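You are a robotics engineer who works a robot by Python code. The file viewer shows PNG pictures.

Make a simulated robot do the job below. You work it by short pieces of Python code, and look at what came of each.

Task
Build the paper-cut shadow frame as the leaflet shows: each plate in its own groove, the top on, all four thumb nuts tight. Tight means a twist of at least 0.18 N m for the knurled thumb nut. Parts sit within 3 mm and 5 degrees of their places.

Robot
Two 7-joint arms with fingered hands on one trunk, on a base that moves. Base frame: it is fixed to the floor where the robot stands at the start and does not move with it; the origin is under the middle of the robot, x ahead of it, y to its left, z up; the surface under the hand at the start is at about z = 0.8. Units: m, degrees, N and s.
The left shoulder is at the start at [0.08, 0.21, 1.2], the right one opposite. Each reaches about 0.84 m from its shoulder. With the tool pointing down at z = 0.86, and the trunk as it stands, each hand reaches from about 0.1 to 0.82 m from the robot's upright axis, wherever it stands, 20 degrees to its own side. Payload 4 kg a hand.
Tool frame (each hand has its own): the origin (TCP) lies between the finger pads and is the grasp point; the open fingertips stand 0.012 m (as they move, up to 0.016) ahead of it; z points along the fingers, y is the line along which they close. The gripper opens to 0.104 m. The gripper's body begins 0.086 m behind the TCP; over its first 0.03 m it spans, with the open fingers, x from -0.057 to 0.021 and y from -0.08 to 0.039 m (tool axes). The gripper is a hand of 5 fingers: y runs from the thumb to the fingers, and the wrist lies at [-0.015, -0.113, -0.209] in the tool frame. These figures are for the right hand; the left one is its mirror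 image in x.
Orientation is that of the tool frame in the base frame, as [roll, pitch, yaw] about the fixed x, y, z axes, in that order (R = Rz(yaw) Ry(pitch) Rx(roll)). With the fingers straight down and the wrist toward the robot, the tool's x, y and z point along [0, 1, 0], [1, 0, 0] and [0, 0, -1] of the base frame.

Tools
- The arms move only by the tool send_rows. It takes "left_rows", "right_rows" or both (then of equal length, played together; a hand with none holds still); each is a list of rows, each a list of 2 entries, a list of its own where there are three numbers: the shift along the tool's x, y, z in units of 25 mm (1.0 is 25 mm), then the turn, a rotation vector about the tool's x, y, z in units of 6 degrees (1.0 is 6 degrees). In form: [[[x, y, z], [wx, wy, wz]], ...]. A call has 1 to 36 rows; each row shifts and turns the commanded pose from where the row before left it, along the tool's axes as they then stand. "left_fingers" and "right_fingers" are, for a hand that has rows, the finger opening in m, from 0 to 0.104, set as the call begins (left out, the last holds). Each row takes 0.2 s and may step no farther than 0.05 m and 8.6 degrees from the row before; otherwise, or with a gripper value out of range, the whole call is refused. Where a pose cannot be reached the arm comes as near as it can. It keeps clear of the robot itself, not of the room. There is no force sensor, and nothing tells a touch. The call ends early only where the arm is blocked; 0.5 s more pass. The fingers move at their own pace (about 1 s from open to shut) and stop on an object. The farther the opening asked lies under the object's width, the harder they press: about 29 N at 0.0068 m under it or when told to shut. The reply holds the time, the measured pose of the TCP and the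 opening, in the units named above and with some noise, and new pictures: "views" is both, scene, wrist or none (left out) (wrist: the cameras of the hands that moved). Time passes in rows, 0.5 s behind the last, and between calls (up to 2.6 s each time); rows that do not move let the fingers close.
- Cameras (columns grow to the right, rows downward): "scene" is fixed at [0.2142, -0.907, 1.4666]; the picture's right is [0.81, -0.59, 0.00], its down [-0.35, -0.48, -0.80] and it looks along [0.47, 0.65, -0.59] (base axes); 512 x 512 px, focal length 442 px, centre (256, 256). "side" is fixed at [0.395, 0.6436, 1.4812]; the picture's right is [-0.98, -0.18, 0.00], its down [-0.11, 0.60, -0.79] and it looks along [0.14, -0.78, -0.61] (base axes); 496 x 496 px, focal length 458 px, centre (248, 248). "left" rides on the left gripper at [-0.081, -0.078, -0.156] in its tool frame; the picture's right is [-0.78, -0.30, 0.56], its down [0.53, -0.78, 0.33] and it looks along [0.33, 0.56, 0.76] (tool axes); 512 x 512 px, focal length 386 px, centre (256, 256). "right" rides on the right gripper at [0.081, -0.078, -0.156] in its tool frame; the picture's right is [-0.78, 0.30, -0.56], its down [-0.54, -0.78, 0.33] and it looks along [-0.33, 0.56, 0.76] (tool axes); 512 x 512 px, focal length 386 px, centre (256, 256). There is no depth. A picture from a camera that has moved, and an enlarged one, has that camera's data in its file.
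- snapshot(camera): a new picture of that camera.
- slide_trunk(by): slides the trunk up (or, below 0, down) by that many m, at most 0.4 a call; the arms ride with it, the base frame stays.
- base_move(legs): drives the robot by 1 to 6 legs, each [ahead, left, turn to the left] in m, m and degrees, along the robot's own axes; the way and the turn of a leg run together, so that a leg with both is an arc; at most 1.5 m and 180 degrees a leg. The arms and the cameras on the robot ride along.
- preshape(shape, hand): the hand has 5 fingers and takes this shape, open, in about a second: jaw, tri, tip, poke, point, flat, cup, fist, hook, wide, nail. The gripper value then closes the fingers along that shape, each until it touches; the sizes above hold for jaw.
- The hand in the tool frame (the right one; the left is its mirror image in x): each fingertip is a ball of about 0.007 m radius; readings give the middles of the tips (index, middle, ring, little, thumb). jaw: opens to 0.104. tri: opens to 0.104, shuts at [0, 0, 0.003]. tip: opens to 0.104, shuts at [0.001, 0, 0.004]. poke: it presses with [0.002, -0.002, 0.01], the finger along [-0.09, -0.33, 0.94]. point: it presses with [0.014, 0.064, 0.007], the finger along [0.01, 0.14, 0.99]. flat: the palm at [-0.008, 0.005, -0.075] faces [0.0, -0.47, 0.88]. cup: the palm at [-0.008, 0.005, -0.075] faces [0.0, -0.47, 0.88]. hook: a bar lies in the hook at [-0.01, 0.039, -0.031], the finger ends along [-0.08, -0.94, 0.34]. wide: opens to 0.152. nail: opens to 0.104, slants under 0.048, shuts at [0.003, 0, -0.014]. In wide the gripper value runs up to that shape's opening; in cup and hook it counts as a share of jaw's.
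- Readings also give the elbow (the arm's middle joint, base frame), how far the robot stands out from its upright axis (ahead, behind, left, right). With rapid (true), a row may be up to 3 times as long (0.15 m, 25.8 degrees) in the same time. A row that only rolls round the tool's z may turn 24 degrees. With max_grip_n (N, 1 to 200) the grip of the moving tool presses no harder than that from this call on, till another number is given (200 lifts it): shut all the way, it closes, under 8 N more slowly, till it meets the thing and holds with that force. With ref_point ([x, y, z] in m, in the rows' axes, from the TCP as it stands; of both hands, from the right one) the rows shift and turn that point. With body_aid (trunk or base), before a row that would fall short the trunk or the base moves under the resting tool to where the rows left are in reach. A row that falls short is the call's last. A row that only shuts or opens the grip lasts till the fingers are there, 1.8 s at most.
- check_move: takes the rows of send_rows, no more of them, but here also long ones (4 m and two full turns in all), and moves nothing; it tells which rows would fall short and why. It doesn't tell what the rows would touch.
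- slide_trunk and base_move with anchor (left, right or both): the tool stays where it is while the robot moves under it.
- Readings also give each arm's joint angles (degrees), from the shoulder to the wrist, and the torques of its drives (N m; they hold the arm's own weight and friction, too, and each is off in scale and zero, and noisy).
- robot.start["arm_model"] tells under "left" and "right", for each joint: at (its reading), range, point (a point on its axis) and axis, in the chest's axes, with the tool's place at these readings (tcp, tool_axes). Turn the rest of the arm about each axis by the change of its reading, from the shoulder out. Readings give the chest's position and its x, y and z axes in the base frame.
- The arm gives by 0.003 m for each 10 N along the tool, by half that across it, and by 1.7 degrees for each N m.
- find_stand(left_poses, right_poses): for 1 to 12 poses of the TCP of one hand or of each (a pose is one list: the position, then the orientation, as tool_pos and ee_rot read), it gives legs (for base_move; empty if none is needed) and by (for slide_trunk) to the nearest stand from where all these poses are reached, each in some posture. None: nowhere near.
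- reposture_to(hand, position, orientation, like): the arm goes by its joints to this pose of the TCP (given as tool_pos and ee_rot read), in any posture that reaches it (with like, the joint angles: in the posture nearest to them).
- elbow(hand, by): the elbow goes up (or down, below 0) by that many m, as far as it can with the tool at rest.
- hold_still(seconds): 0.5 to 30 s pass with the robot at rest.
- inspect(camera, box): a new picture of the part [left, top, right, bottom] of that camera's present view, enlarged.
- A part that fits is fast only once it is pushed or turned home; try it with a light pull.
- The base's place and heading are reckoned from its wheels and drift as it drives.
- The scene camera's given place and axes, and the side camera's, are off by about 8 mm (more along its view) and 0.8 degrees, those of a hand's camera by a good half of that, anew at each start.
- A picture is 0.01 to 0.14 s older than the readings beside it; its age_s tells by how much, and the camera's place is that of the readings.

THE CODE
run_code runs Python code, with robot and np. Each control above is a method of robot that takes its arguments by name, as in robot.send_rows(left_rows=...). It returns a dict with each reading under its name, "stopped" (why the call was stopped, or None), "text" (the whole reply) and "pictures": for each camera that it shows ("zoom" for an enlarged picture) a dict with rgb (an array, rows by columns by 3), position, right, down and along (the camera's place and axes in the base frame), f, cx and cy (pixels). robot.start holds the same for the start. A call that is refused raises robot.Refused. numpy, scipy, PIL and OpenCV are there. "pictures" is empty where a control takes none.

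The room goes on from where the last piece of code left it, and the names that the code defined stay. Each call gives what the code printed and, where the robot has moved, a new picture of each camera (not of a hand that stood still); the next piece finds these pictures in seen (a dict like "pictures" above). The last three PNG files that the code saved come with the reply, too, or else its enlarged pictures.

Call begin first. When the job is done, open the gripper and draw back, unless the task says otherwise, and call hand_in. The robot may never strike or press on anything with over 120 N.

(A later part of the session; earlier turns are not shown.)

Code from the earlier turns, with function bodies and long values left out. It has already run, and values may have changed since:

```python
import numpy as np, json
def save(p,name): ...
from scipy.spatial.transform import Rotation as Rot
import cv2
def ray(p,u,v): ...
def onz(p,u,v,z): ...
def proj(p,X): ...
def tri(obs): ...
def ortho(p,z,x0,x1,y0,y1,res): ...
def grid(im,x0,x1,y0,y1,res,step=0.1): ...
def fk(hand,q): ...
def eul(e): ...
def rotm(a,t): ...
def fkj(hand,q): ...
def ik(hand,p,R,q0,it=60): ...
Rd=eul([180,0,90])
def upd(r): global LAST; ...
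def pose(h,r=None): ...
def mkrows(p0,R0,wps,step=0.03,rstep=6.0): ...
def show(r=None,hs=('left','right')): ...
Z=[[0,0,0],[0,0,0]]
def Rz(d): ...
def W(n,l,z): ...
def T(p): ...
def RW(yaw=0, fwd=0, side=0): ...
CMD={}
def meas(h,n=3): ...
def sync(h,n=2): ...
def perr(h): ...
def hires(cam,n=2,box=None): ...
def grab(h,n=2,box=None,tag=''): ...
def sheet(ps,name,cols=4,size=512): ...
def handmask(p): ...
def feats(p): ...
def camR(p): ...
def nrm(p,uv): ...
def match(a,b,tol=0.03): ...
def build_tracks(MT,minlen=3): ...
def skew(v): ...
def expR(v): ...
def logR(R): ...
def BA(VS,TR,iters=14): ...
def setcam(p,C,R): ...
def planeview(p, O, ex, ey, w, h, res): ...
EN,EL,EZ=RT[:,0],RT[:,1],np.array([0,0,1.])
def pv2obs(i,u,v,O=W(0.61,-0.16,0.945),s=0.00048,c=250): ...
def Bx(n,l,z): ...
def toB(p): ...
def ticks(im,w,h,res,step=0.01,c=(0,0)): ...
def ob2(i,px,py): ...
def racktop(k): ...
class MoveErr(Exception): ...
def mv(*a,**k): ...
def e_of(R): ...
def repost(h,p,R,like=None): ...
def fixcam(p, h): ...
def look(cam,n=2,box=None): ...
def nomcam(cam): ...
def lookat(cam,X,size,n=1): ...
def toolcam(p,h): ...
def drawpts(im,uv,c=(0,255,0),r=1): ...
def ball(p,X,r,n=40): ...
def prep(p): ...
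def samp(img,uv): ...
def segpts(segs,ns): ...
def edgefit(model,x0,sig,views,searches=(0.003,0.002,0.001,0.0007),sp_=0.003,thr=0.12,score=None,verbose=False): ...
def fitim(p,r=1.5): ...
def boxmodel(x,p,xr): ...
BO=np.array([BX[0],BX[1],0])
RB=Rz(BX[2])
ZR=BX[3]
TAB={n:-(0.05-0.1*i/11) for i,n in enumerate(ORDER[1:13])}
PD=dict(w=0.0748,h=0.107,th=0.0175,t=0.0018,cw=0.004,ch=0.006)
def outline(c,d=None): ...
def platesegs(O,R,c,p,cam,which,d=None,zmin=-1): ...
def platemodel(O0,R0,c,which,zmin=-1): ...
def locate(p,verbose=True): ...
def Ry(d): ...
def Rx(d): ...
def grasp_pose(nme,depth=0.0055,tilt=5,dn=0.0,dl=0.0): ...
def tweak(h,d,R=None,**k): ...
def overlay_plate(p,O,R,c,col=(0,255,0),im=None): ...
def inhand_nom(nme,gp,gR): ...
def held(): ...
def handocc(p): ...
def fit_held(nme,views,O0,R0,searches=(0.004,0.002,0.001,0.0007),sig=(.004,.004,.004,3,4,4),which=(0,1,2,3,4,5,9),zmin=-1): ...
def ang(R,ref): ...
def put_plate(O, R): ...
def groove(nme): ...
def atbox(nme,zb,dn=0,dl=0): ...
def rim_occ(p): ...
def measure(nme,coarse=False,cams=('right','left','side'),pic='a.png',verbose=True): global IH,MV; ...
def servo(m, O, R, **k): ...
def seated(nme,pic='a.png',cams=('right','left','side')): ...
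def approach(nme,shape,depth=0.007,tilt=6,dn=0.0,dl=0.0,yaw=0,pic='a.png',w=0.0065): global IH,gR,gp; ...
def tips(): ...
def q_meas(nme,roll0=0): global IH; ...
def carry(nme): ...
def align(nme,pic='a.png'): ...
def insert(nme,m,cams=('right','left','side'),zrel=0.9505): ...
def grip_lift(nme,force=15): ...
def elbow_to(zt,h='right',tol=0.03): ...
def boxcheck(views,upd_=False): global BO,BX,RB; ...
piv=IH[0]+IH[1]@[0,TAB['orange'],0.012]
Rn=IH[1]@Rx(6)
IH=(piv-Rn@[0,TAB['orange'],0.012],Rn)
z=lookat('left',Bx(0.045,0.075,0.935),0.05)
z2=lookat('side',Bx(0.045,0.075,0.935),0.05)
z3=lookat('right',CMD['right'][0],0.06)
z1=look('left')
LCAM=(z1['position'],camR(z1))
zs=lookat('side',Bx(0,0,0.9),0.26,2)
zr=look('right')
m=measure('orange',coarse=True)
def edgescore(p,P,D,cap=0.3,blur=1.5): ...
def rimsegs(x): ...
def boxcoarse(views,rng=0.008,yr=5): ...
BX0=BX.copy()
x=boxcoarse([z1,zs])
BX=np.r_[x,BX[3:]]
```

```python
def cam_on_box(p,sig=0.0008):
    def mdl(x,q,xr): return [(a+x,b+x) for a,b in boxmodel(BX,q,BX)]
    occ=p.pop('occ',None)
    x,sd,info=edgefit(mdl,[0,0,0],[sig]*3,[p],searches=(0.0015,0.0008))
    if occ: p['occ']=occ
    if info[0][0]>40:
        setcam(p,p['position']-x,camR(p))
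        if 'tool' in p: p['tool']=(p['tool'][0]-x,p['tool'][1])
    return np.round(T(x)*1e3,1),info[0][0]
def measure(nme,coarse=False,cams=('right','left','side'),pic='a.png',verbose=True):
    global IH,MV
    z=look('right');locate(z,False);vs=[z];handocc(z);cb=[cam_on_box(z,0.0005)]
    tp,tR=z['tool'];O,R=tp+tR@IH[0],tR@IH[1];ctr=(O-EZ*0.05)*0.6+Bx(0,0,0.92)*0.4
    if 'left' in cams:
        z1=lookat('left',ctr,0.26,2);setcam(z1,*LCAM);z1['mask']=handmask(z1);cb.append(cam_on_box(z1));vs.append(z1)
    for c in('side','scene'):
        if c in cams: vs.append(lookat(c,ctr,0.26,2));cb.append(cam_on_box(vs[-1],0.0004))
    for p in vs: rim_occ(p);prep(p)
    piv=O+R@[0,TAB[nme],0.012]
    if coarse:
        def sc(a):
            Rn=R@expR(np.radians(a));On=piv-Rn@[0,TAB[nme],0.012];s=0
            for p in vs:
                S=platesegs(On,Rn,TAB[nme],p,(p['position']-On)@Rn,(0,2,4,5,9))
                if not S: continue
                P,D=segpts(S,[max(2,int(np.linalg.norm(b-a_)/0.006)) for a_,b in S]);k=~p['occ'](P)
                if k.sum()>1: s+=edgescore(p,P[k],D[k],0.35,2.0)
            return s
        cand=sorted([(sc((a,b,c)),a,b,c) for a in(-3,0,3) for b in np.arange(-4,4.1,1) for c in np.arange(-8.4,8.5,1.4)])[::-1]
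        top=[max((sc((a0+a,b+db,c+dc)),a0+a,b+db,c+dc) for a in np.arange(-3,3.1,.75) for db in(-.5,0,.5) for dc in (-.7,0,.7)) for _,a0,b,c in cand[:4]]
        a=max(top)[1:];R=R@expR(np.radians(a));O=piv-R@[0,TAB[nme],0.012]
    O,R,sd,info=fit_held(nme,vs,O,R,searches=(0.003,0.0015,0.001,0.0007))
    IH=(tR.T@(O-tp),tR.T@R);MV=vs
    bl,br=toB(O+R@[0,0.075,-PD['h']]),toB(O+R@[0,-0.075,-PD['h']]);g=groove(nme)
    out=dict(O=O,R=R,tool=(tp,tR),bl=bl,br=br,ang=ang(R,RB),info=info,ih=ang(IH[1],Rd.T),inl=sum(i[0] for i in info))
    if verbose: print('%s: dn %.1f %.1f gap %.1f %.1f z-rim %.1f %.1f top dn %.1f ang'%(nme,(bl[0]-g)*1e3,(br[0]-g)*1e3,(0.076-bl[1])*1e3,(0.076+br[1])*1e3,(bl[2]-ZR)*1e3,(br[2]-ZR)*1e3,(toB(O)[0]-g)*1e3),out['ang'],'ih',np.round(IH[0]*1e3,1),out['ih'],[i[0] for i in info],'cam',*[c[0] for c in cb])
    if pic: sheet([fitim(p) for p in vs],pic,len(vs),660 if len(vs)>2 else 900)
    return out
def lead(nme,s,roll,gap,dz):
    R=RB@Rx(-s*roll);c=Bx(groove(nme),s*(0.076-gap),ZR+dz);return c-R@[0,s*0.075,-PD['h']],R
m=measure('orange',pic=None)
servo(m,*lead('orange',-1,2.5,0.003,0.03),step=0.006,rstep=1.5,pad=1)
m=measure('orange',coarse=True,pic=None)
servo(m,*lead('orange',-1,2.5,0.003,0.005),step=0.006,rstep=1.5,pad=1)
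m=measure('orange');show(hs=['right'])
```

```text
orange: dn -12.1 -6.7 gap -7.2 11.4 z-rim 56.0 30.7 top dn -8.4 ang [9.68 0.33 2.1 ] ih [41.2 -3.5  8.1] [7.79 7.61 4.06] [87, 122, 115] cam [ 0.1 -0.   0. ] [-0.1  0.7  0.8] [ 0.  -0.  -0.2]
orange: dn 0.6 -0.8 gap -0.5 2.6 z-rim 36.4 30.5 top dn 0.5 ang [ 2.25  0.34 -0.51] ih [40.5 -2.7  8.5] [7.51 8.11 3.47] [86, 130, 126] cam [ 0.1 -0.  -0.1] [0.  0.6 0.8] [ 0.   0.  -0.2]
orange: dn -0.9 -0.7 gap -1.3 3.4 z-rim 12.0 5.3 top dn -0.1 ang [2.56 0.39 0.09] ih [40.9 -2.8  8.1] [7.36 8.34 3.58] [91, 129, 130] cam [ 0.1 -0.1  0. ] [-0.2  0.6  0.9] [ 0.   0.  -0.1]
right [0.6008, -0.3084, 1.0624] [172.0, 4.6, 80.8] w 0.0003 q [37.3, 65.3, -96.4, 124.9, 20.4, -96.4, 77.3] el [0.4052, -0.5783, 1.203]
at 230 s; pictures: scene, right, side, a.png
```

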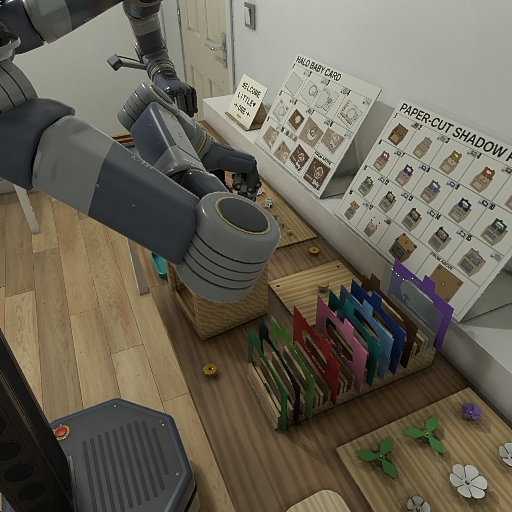

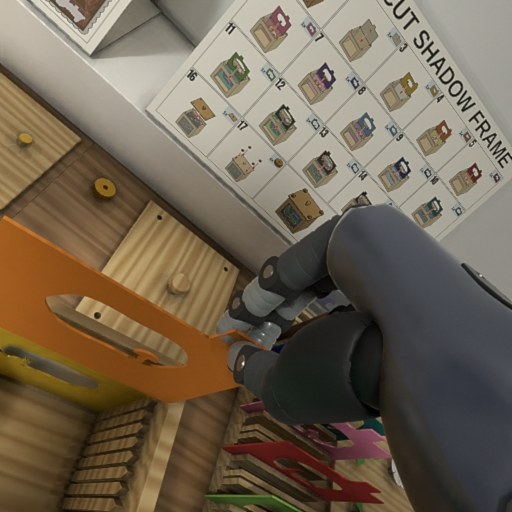

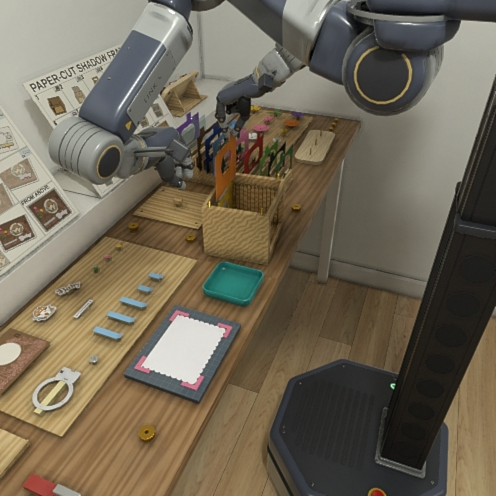

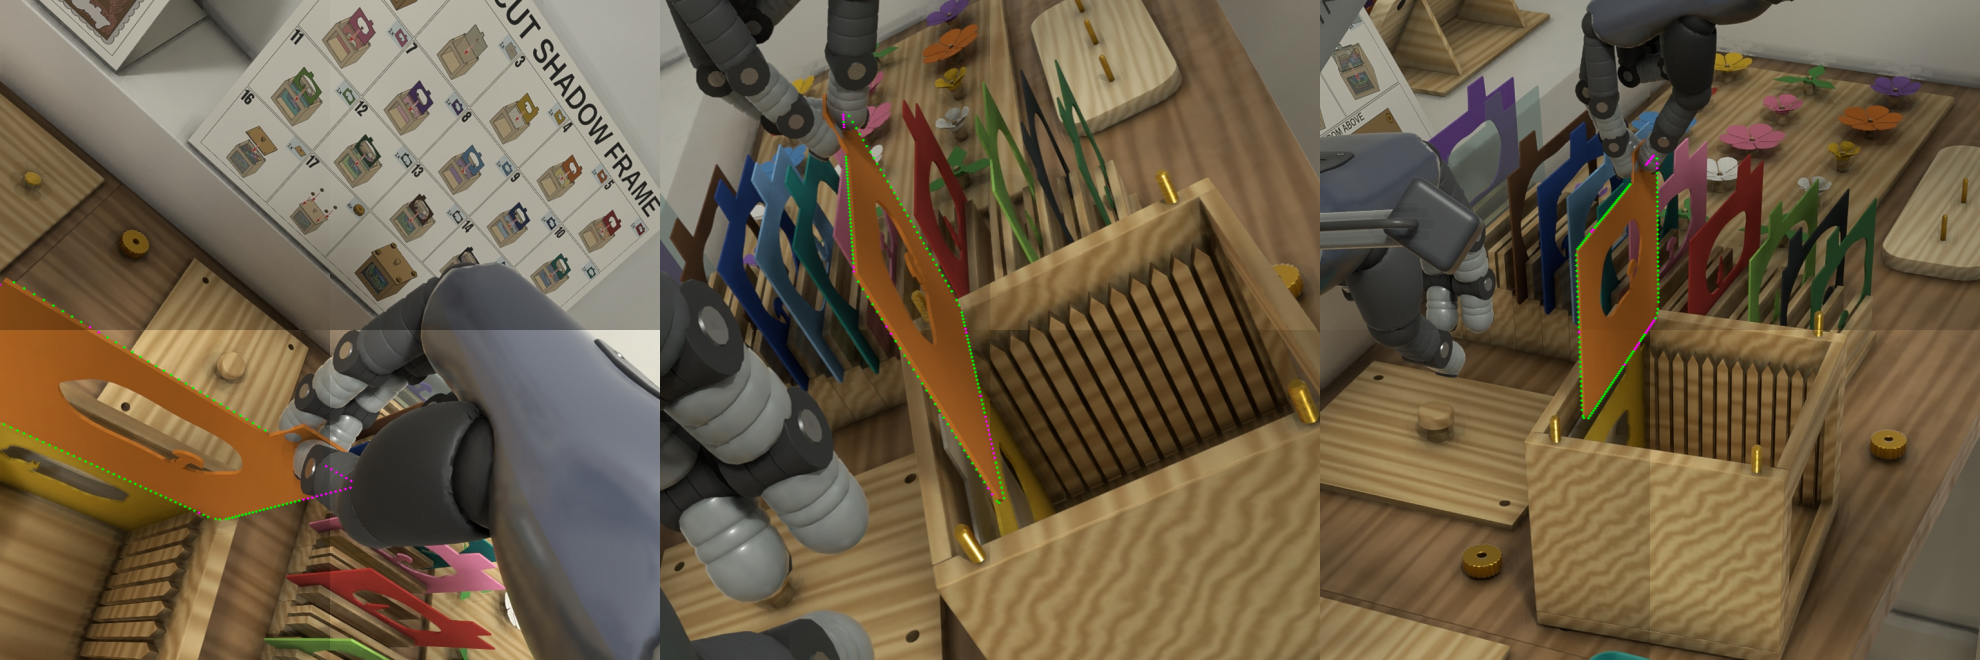

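```python
OFF=None
def note_off(m,w=0.5):
    global OFF
    p,Rc=CMD['right'];o=(Rc.T@(m['O']-p),Rc.T@m['R'])
    if OFF is None or np.linalg.norm(o[0]-OFF[0])>0.002 or abs(ang(o[1],OFF[1])).max()>0.8: OFF=o
    else: OFF=(OFF[0]+w*(o[0]-OFF[0]),OFF[1]@expR(w*logR(OFF[1].T@o[1])))
def to_plate(targets,**k):
    wps=[]
    for O,R in targets:
        tR=R@OFF[1].T;wps.append((O-tR@OFF[0],tR))
    return mv('right',wps,**k)
def same(m,m0,lim=1.2):
    if abs(m['ih']-m0['ih']).max()>lim: raise MoveErr('plate turned in the hand')
def enter(nme,m0,s):
    g=groove(nme);note_off(m0)
    to_plate([lead(nme,s,2.5,0.003,-0.003),lead(nme,s,2.5,0.0002,-0.003)],step=0.003,pad=1)
    m=measure(nme);same(m,m0);note_off(m)
    trail=0.076-m['bl'][1] if s<0 else 0.076+m['br'][1]
    if trail<0.0012:
        to_plate([lead(nme,s,2.5,0.0,-0.003)],step=0.003,pad=1);m=measure(nme);same(m,m0);note_off(m)
        trail=0.076-m['bl'][1] if s<0 else 0.076+m['br'][1]
        if trail<0.001: raise MoveErr('trailing corner not clear')
    to_plate([lead(nme,s,0.6,0.0002,-0.0055)],step=0.002,rstep=0.6,pad=1)
    m=measure(nme);same(m,m0);note_off(m)
    if max(m['bl'][2],m['br'][2])>ZR-0.002: raise MoveErr('corner not in')
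    to_plate([lead(nme,s,0,0.0008,-0.014),lead(nme,s,0,0.0008,-0.028)],step=0.003,rstep=0.6,pad=1)
    m=measure(nme);same(m,m0);note_off(m)
    if max(abs(m['bl'][0]-g),abs(m['br'][0]-g))>0.002: raise MoveErr('off the groove')
    to_plate([lead(nme,s,0,0.001,-0.042)],step=0.003,rstep=0.6,pad=1)
    m=measure(nme);same(m,m0);note_off(m)
    return m
OFF=None
m=enter('orange',m,-1);tips()
```

```text
orange: dn 1.3 -0.2 gap 2.3 -0.2 z-rim 3.3 -2.8 top dn 1.1 ang [ 2.31  0.31 -0.57] ih [41.  -2.1  8.1] [7.35 8.7  2.97] [92, 127, 118] cam [0.1 0.  0. ] [-0.1  0.7  0.9] [-0.  0.  0.]
orange: dn 0.3 -1.0 gap 1.0 1.0 z-rim -3.5 -6.1 top dn 0.1 ang [ 0.99  0.24 -0.48] ih [40.7 -2.   8.4] [7.42 8.85 3.05] [90, 115, 131] cam [0.1 0.1 0.1] [-0.1  0.7  0.9] [ 0.   0.  -0.1]
orange: dn 0.9 -0.4 gap 1.6 0.5 z-rim -27.8 -28.1 top dn 0.5 ang [ 0.11  0.16 -0.53] ih [40.  -2.   8.4] [7.44 8.7  2.67] [89, 106, 99] cam [0.1 0.2 0.2] [-0.1  0.6  0.9] [ 0.  0. -0.]
orange: dn -0.1 -0.3 gap 1.0 1.0 z-rim -41.8 -42.0 top dn 0.0 ang [ 0.08  0.14 -0.08] ih [39.9 -2.1  8.5] [7.53 8.72 2.66] [86, 86, 87] cam [ 0.1  0.1 -0.1] [-0.1  0.5  0.9] [-0. -0. -0.]
w 0.0003 tips [0.0088, 0.0052, 0.0047] [-0.0113, 0.0062, 0.0043] [-0.004, -0.0047, 0.0019] (array([-1.4,  3.2, -0. ]), array([0.14, 0.32, 0.1 ]))
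at 236 s; pictures: scene, right, side, a.png
```

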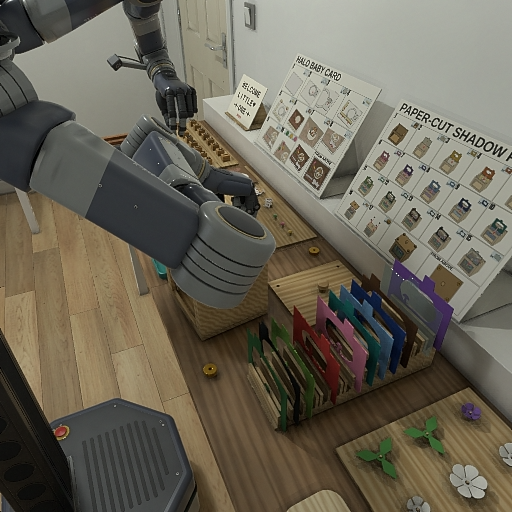

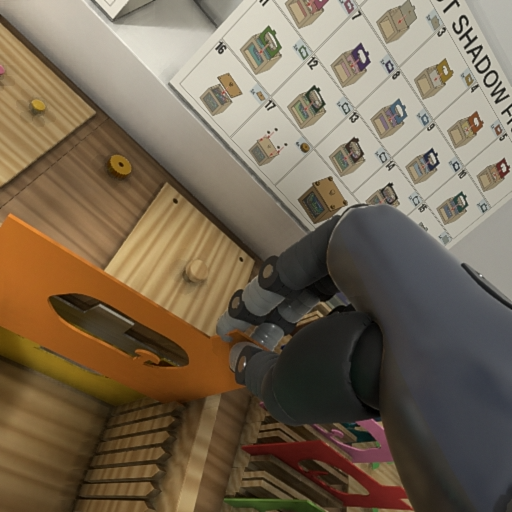

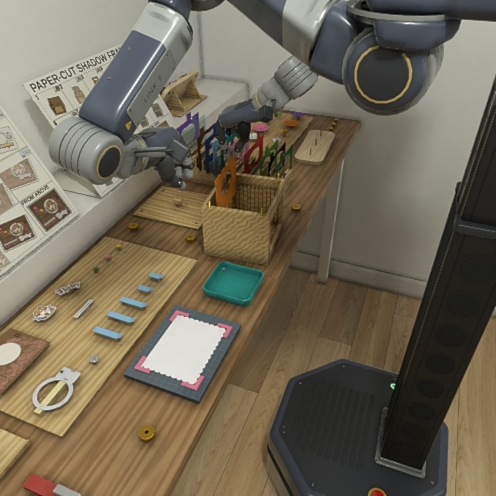

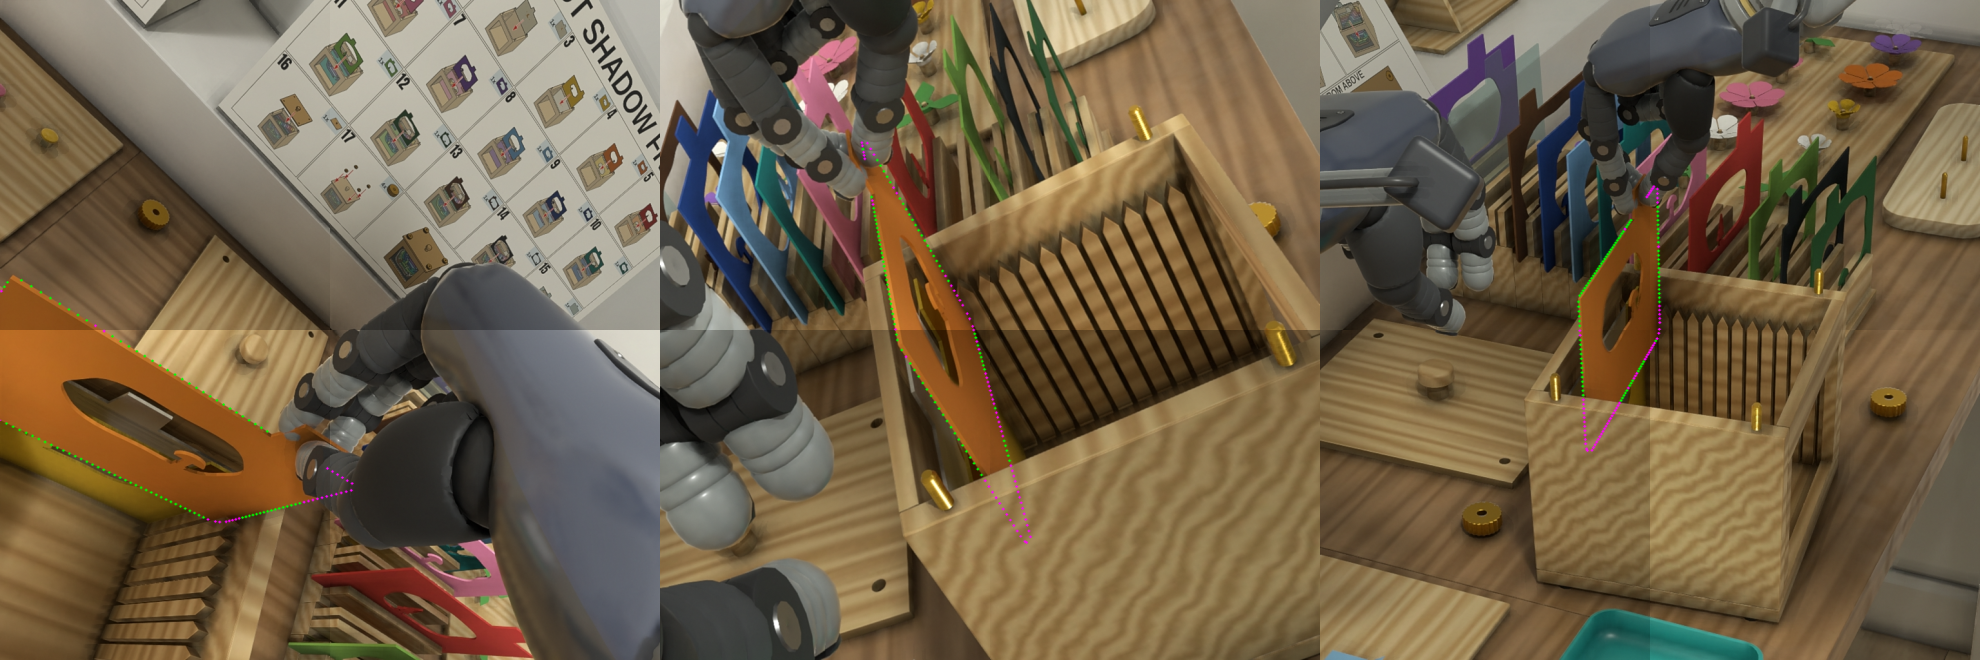

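```python
def finish(nme,m,zrel=0.9505,cams=('right','left','side')):
    dz=m['tool'][0][2]-zrel;e0=perr('right')[0]
    for k in range(3):
        tweak('right',-EZ*dz/3,step=0.005,pad=0);e=perr('right')[0]
        if e[2]-e0[2]>3.0 or abs(e-e0).max()>4: print(e,e0);raise MoveErr('resistance')
    upd(robot.send_rows(right_rows=[Z]*3,right_fingers=0.010))
    tweak('right',EZ*0.06,step=0.015,pad=1)
    x=seated(nme,cams=cams)
    boxcheck([lookat('side',Bx(0,0,0.9),0.26,2)])
    return x
finish('orange',m,0.9515)
```

```text
orange seated: d [ 0.2 -0.9 -0.4] ang [-0.   -0.04 -0.25] [(72, 85), (55, 85), (55, 85)]
box shift [-0.1  0.1  0. ] yaw 0.01 [(297, 346)]
at 243 s; pictures: scene, right, side, a.png
```

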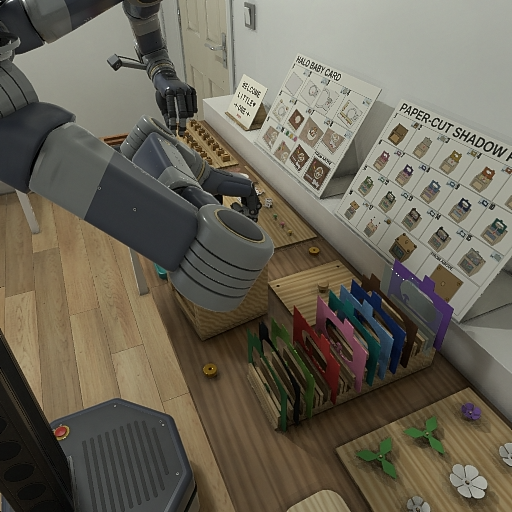

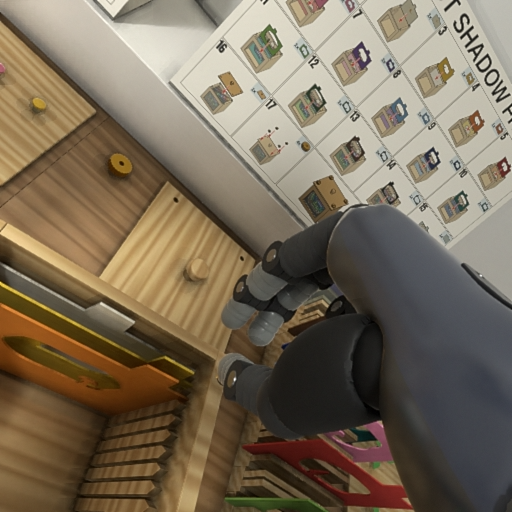

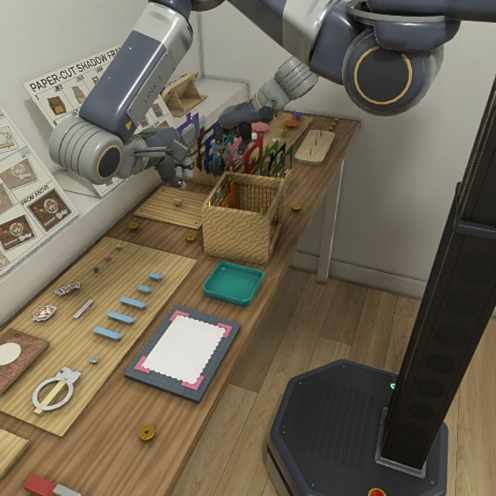

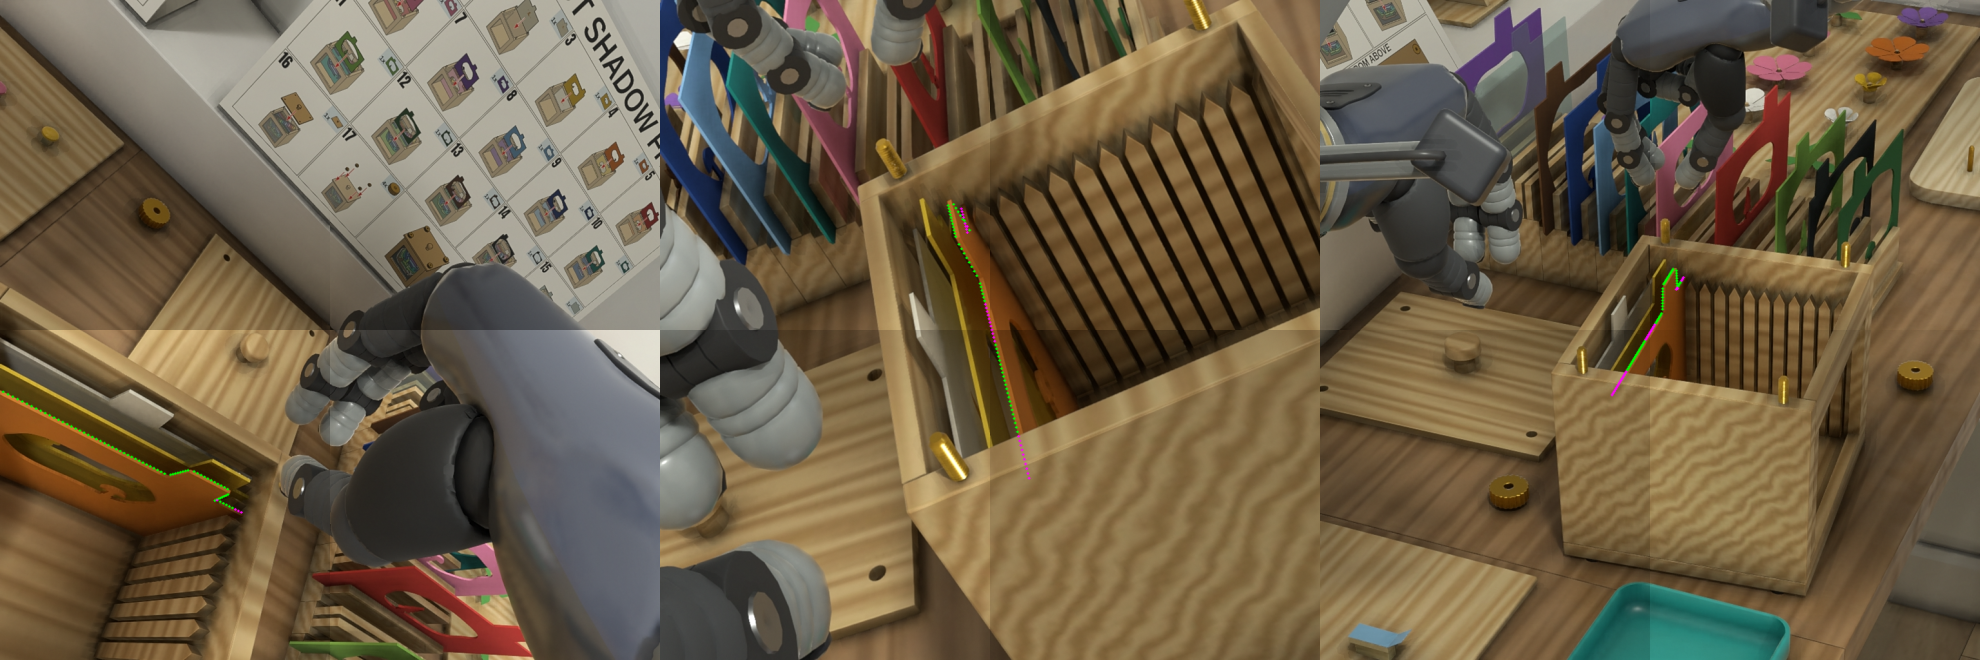

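```python
def resync(h='right'):
    z=look(h);locate(z,False);CMD[h]=(z['tool'][0],Rot.from_matrix([z['tool'][1],CMD[h][1]]).mean().as_matrix())
def stage(nme,s):
    global OFF
    elbow_to(1.23,tol=0.05)
    m=measure(nme,coarse=True,pic=None);OFF=None;note_off(m)
    if m['inl']<170: sheet([fitim(p) for p in MV],'a.png',len(MV),660);raise MoveErr('poor fit')
    to_plate([lead(nme,s,2.5,0.003,0.03),lead(nme,s,2.5,0.003,0.006)],step=0.008,rstep=1.5,pad=1)
    m=measure(nme);g=groove(nme)
    gap=0.076-m['bl'][1] if s>0 else 0.076+m['br'][1]
    if max(abs(m['bl'][0]-g),abs(m['br'][0]-g))>0.002 or abs(gap-0.003)>0.0012:
        note_off(m,0.8);to_plate([lead(nme,s,2.5,0.003,0.005)],step=0.004,rstep=1.0,pad=1);m=measure(nme)
    return m
resync()
approach('red','tri',depth=0.007,dl=-0.001,pic='b.png');grip_lift('red');carry('red');m=stage('red',-1)
```

```text
red hand err [ 0.9  0.2 -1. ] plate shift [ 0.3 -0.7  0. ] [(29, 85)] w 0.0061
tips [0.0091, 0.0102, 0.0047] [-0.0095, 0.0102, 0.0049] [-0.0004, -0.0107, 0.0028] (array([ 1.7,  0.3, -1.8]), array([ 0.1 , -0.  ,  0.04]))
w 0.0 tips [0.0087, 0.0059, 0.004] [-0.0075, 0.0062, 0.0025] [-0.0002, -0.0044, 0.0016] (array([ 1.6,  0.5, -1.7]), array([ 0.1 , -0.  ,  0.04]))
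w 0.0 tips [0.0087, 0.0059, 0.004] [-0.0075, 0.0062, 0.0025] [-0.0002, -0.0044, 0.0016] (array([ 1.1, -0.7,  1.1]), array([-0.  , -0.1 ,  0.04]))
lifted [-0.58 -0.07  1.34] [ 0.5 -0.3 41.1] [(26, 56)]
right [0.5943, -0.298, 1.097] [174.1, 0.1, 84.9] w 0.0 q [37.8, 88.7, -100.1, 127.8, 39.2, -81.5, 91.3] el [0.423, -0.5956, 1.3274]
elbow [0.406, -0.5945, 1.241] [39.6, 72.9, -92.0, 127.9, 32.6, -91.1, 78.1]
red: dn -2.7 0.9 gap 0.7 1.4 z-rim 37.5 40.9 top dn 0.8 ang [-1.31  0.93  1.36] ih [36.2 -1.1 14.6] [-1.18  6.86  1.35] [92, 123, 90] cam [0.1 0.1 0.2] [-0.   0.5  0.9] [ 0.  -0.  -0.1]
red: dn -0.2 -0.3 gap 0.6 1.5 z-rim 12.3 7.2 top dn -0.3 ang [ 1.96  0.   -0.04] ih [36.4 -1.2 14.1] [-1.69  6.66  1.37] [102, 116, 127] cam [ 0.1 -0.   0.1] [-0.   0.8  0.9] [ 0.   0.  -0.1]
red: dn 1.2 0.9 gap -0.4 2.5 z-rim 11.9 5.3 top dn 0.6 ang [ 2.53 -0.24 -0.13] ih [36.3 -1.2 14.2] [-1.5   6.61  1.34] [106, 119, 114] cam [ 0.1 -0.1  0.1] [-0.1  0.7  1. ] [ 0.   0.  -0.1]
at 262 s; pictures: scene, right, side, b.png, a.png
```

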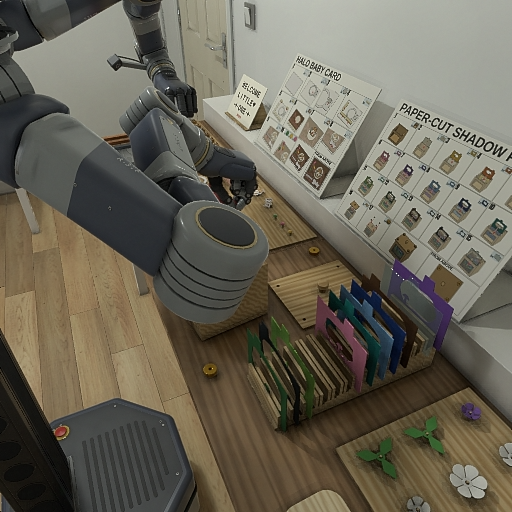

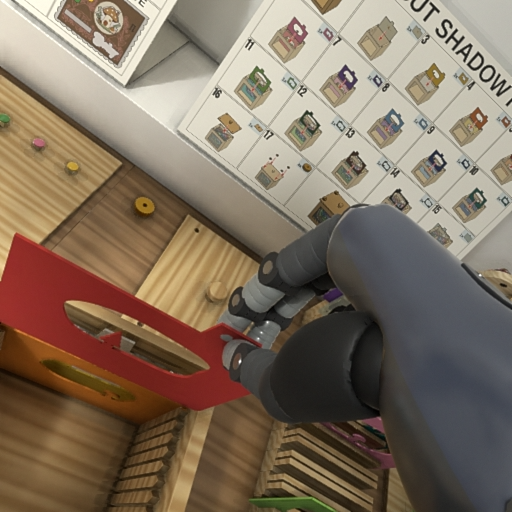

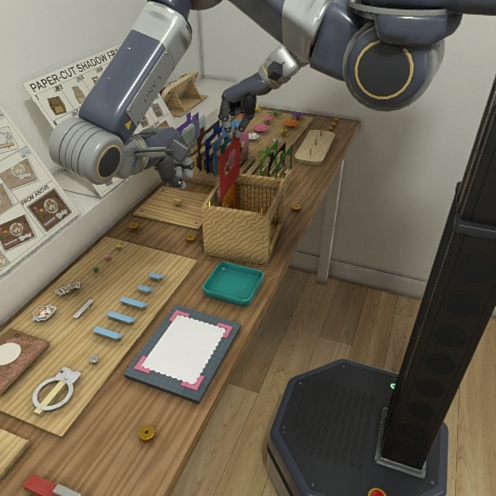

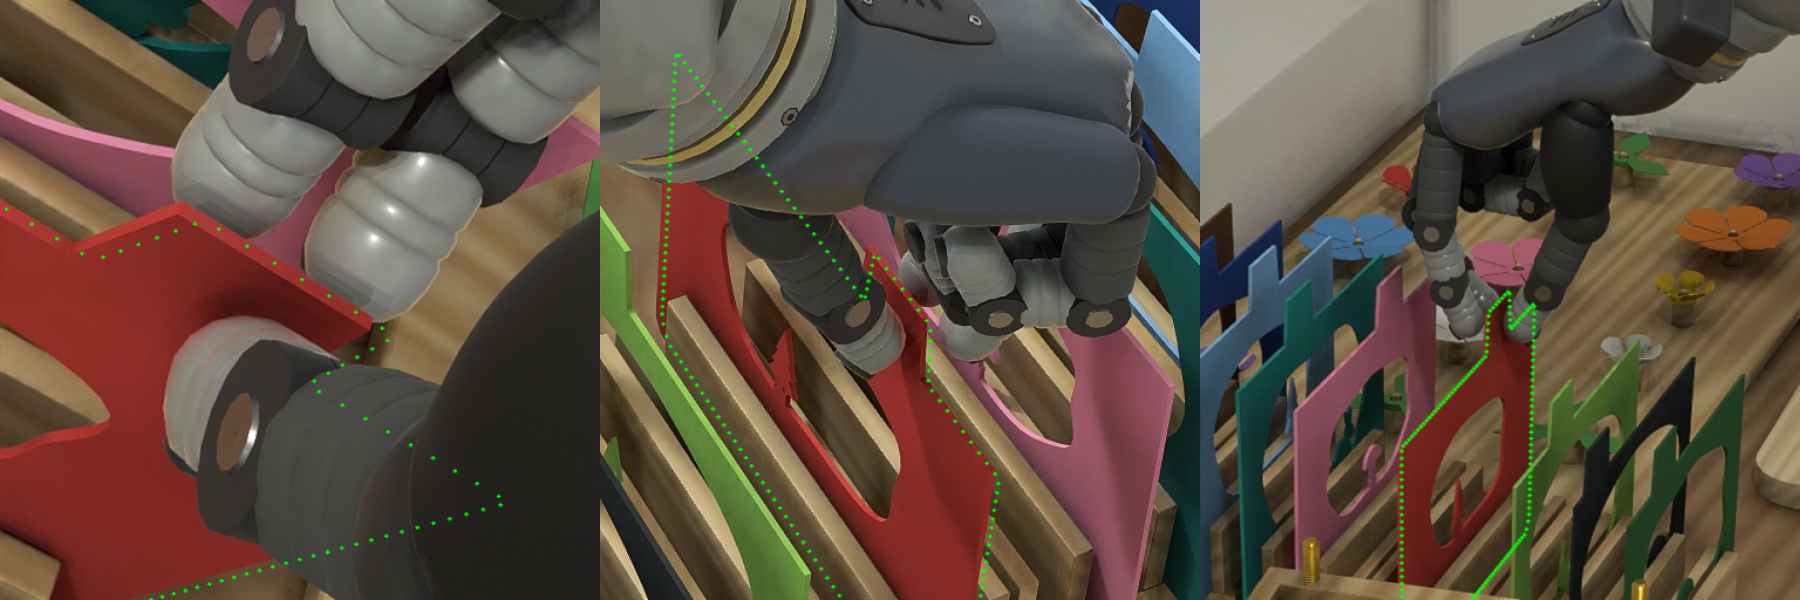

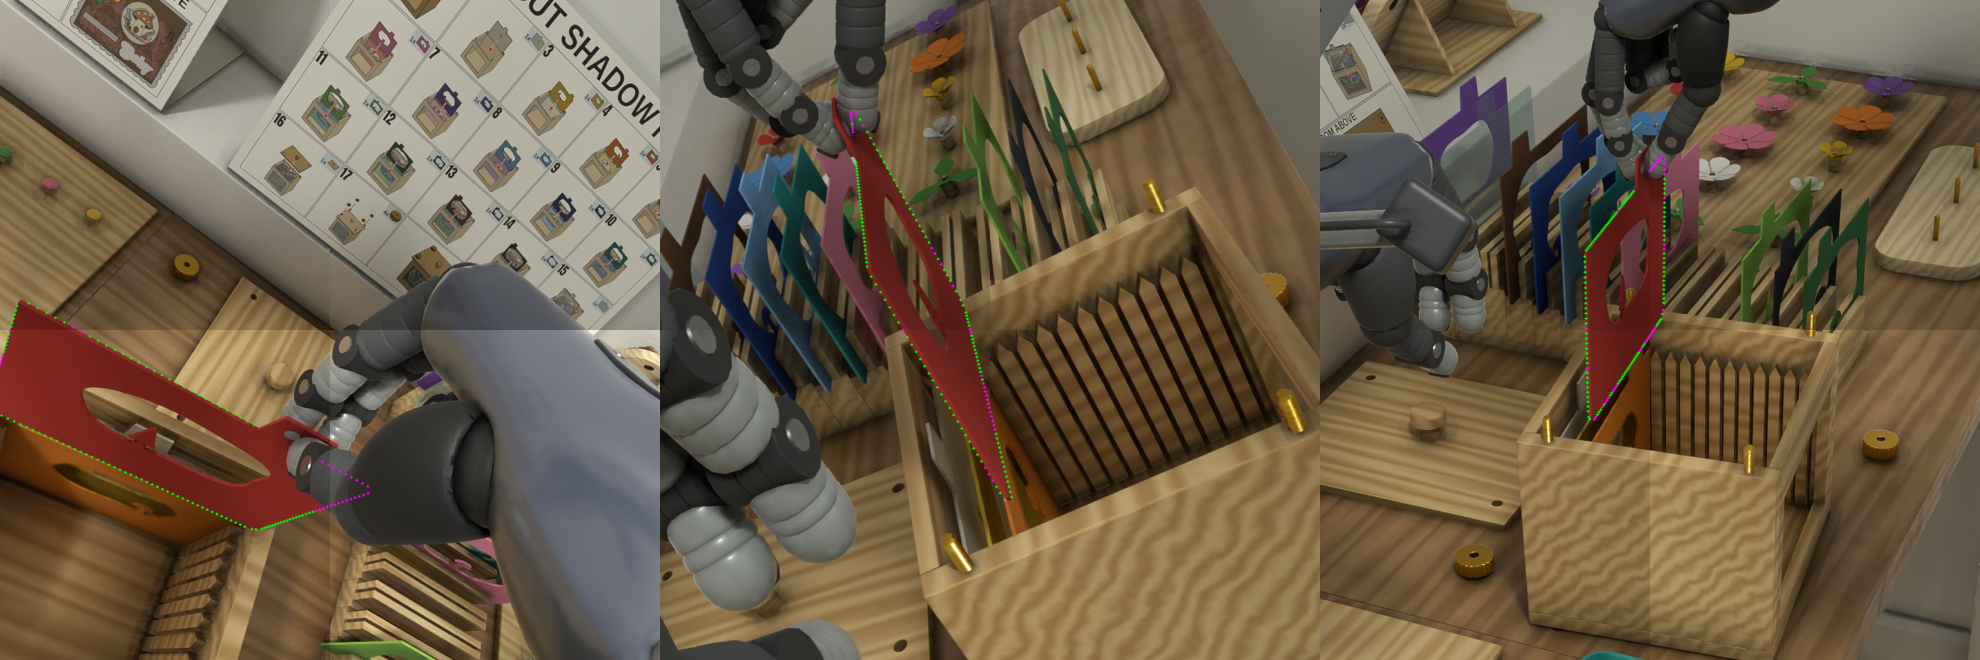

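```python
m=enter('red',m,-1);finish('red',m)
```

```text
red: dn 0.5 0.3 gap 2.2 -0.1 z-rim 4.2 -2.3 top dn -0.1 ang [ 2.48 -0.24 -0.09] ih [36.4 -1.2 13.9] [-1.6   6.59  1.36] [102, 122, 114] cam [ 0.2 -0.1  0.2] [-0.1  0.8  0.9] [ 0. -0. -0.]
red: dn -2.2 0.0 gap -2.7 4.8 z-rim -0.6 -7.2 top dn -0.7 ang [2.52 0.2  0.83] ih [37.  -1.8 12.7] [0.41 6.71 2.06] [95, 117, 118] cam [0.1 0.  0.1] [-0.1  0.7  1. ] [ 0.  -0.  -0.1]
Traceback (most recent call last):
  File "code51", line 2, in <module>
    m=enter('red',m,-1);finish('red',m)
  File "code48", line 25, in enter
    m=measure(nme);same(m,m0);note_off(m)
                   ~~~~^^^^^^
  File "code48", line 14, in same
    if abs(m['ih']-m0['ih']).max()>lim: raise MoveErr('plate turned in the hand')
                                        ^^^^^^^^^^^^^^^^^^^^^^^^^^^^^^^^^^^^^^^^^
MoveErr: plate turned in the hand
at 264 s; pictures: scene, right, side, a.png
```

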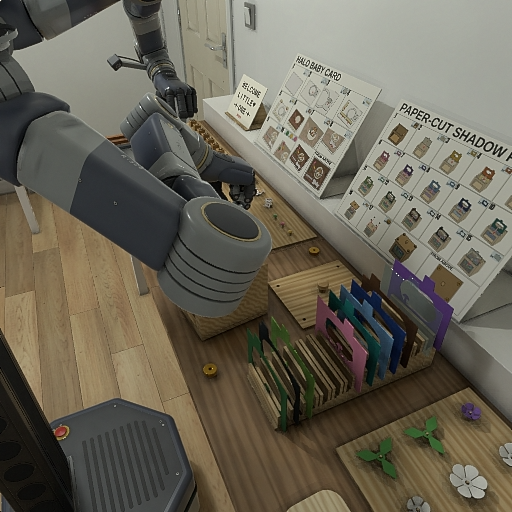

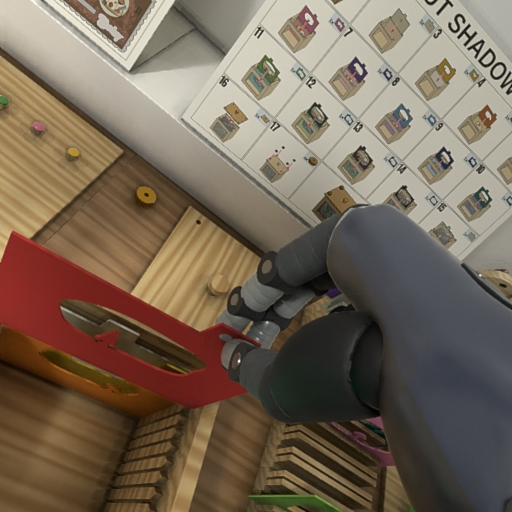

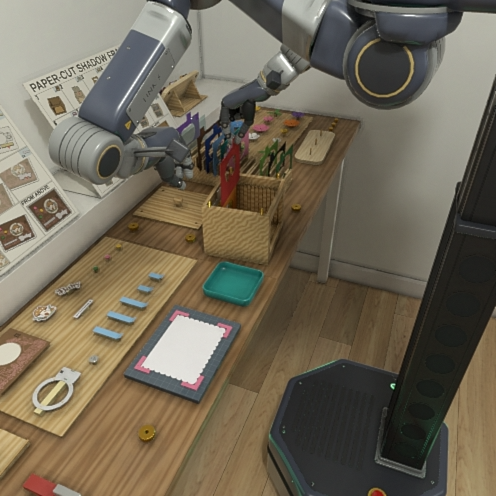

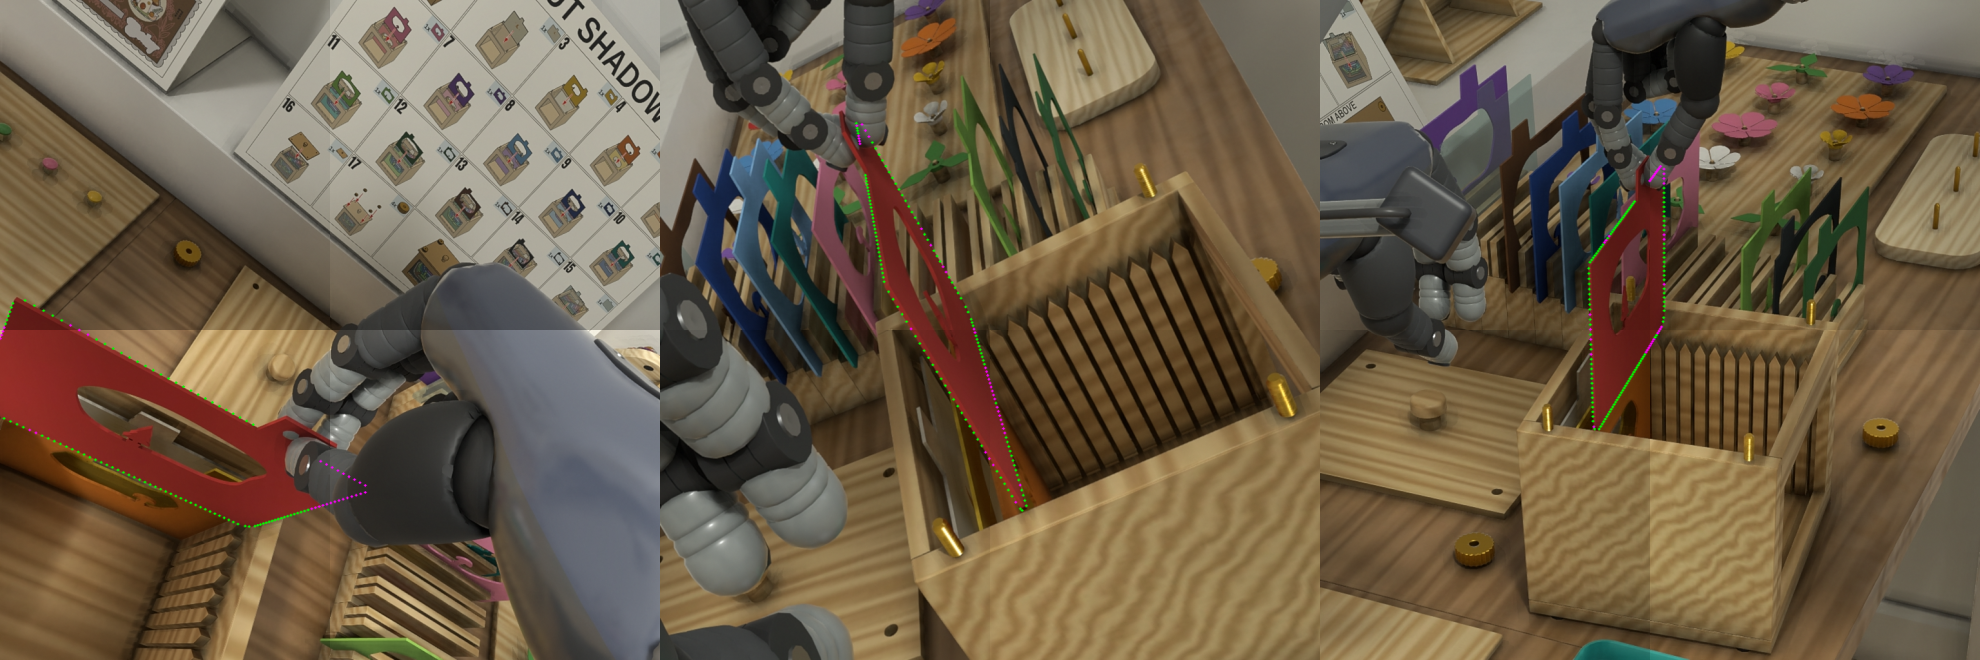

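```python
tweak('right',EZ*0.012,step=0.003,pad=1)
boxcheck([lookat('side',Bx(0,0,0.9),0.26,2)])
m=measure('red',pic=None)
def gaps(m,s):
    gl,gr=0.076-m['bl'][1],0.076+m['br'][1]
    return (gl,gr) if s>0 else (gr,gl)   # leading, trailing
def enter(nme,m0,s,TH_=2.2):
    g=groove(nme);note_off(m0)
    # leading corner in, then over to its wall
    to_plate([lead(nme,s,TH_,0.003,0.003)],step=0.003,rstep=0.8,pad=1)
    m=measure(nme);same(m,m0);note_off(m,0.8)
    if gaps(m,s)[0]<0.0015: raise MoveErr('leading corner too near the wall')
    tweak('right',-EZ*(min(m['bl'][2],m['br'][2])-(ZR-0.0028)),step=0.003)
    tweak('right',RB@[0,s*(gaps(m,s)[0]+0.0004),0],step=0.002,pad=1)
    m=measure(nme);same(m,m0)
    if gaps(m,s)[1]<0.0018:
        tweak('right',RB@[0,s*(0.0024-gaps(m,s)[1]),0],step=0.002,pad=1);m=measure(nme);same(m,m0)
        if gaps(m,s)[1]<0.0015: raise MoveErr('trailing corner not clear')
    m0=m
    tweak('right',-EZ*(max(m['bl'][2],m['br'][2])-(ZR-0.0035)),step=0.002,pad=1)
    m=measure(nme);same(m,m0,0.9);note_off(m,1.0)
    if max(m['bl'][2],m['br'][2])>ZR-0.0018: raise MoveErr('corner not in')
    to_plate([lead(nme,s,0,0.0006,-0.014)],step=0.002,rstep=0.6,pad=1)
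    m=measure(nme);same(m,m0,1.5);note_off(m)
    to_plate([lead(nme,s,0,0.0008,-0.028)],step=0.003,rstep=0.6,pad=1)
    m=measure(nme);same(m,m0,1.5);note_off(m)
    if max(abs(m['bl'][0]-g),abs(m['br'][0]-g))>0.002: raise MoveErr('off the groove')
    to_plate([lead(nme,s,0,0.001,-0.042)],step=0.003,rstep=0.6,pad=1)
    m=measure(nme);same(m,m0,1.5);note_off(m)
    return m
OFF=None
m=enter('red',m,-1)
```

```text
box shift [-0.   0.1  0. ] yaw 0.01 [(266, 346)]
red: dn -2.5 -0.1 gap -2.5 4.7 z-rim 10.7 4.8 top dn -0.8 ang [2.28 0.25 0.9 ] ih [37.1 -1.7 13. ] [0.13 6.77 2.13] [97, 112, 111] cam [ 0.1 -0.   0.2] [-0.1  0.6  0.9] [ 0.   0.  -0.1]
red: dn -2.6 -0.4 gap 0.1 2.1 z-rim 8.2 3.0 top dn -1.0 ang [1.96 0.26 0.84] ih [36.8 -2.3 13. ] [0.02 6.97 2.93] [75, 110, 121] cam [ 0.1 -0.   0.2] [-0.1  0.7  0.9] [ 0. -0. -0.]
red: dn -0.3 0.3 gap 3.0 -0.9 z-rim 1.9 -2.7 top dn 0.0 ang [ 1.73 -0.01  0.24] ih [36.8 -2.  13.1] [-0.24  6.69  2.33] [91, 114, 109] cam [0.1 0.  0.3] [-0.   0.8  0.9] [ 0.  -0.  -0.1]
red: dn -1.1 0.3 gap 2.3 -0.2 z-rim -2.4 -8.8 top dn -0.3 ang [ 2.44 -0.    0.53] ih [36.7 -2.2 12.9] [0.47 6.73 2.57] [96, 118, 115] cam [ 0.1 -0.1  0.2] [-0.1  0.7  0.9] [ 0.  -0.  -0.1]
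red: dn 0.0 0.2 gap 1.5 0.5 z-rim -14.3 -12.9 top dn 0.1 ang [-0.56 -0.    0.07] ih [36.8 -2.3 13.3] [-0.08  6.68  2.61] [88, 111, 112] cam [ 0.  -0.1 -0.1] [-0.3  0.6  1. ] [ 0.   0.  -0.1]
red: dn 0.2 0.6 gap 2.5 -0.5 z-rim -28.8 -27.7 top dn 0.3 ang [-0.44 -0.04  0.14] ih [36.7 -2.2 13.5] [0.02 6.71 2.66] [90, 97, 96] cam [ 0.  -0.2 -0.2] [-0.1  0.6  0.9] [ 0.  -0.  -0.1]
red: dn 1.3 -0.3 gap 2.5 -0.5 z-rim -44.0 -41.3 top dn -0.2 ang [-1.03 -0.38 -0.58] ih [36.6 -2.3 13.7] [-1.02  6.5   2.  ] [83, 76, 82] cam [ 0.1  0.  -0.1] [-0.1  0.6  0.9] [ 0.  -0.  -0.1]
at 273 s; pictures: scene, right, side, a.png
```

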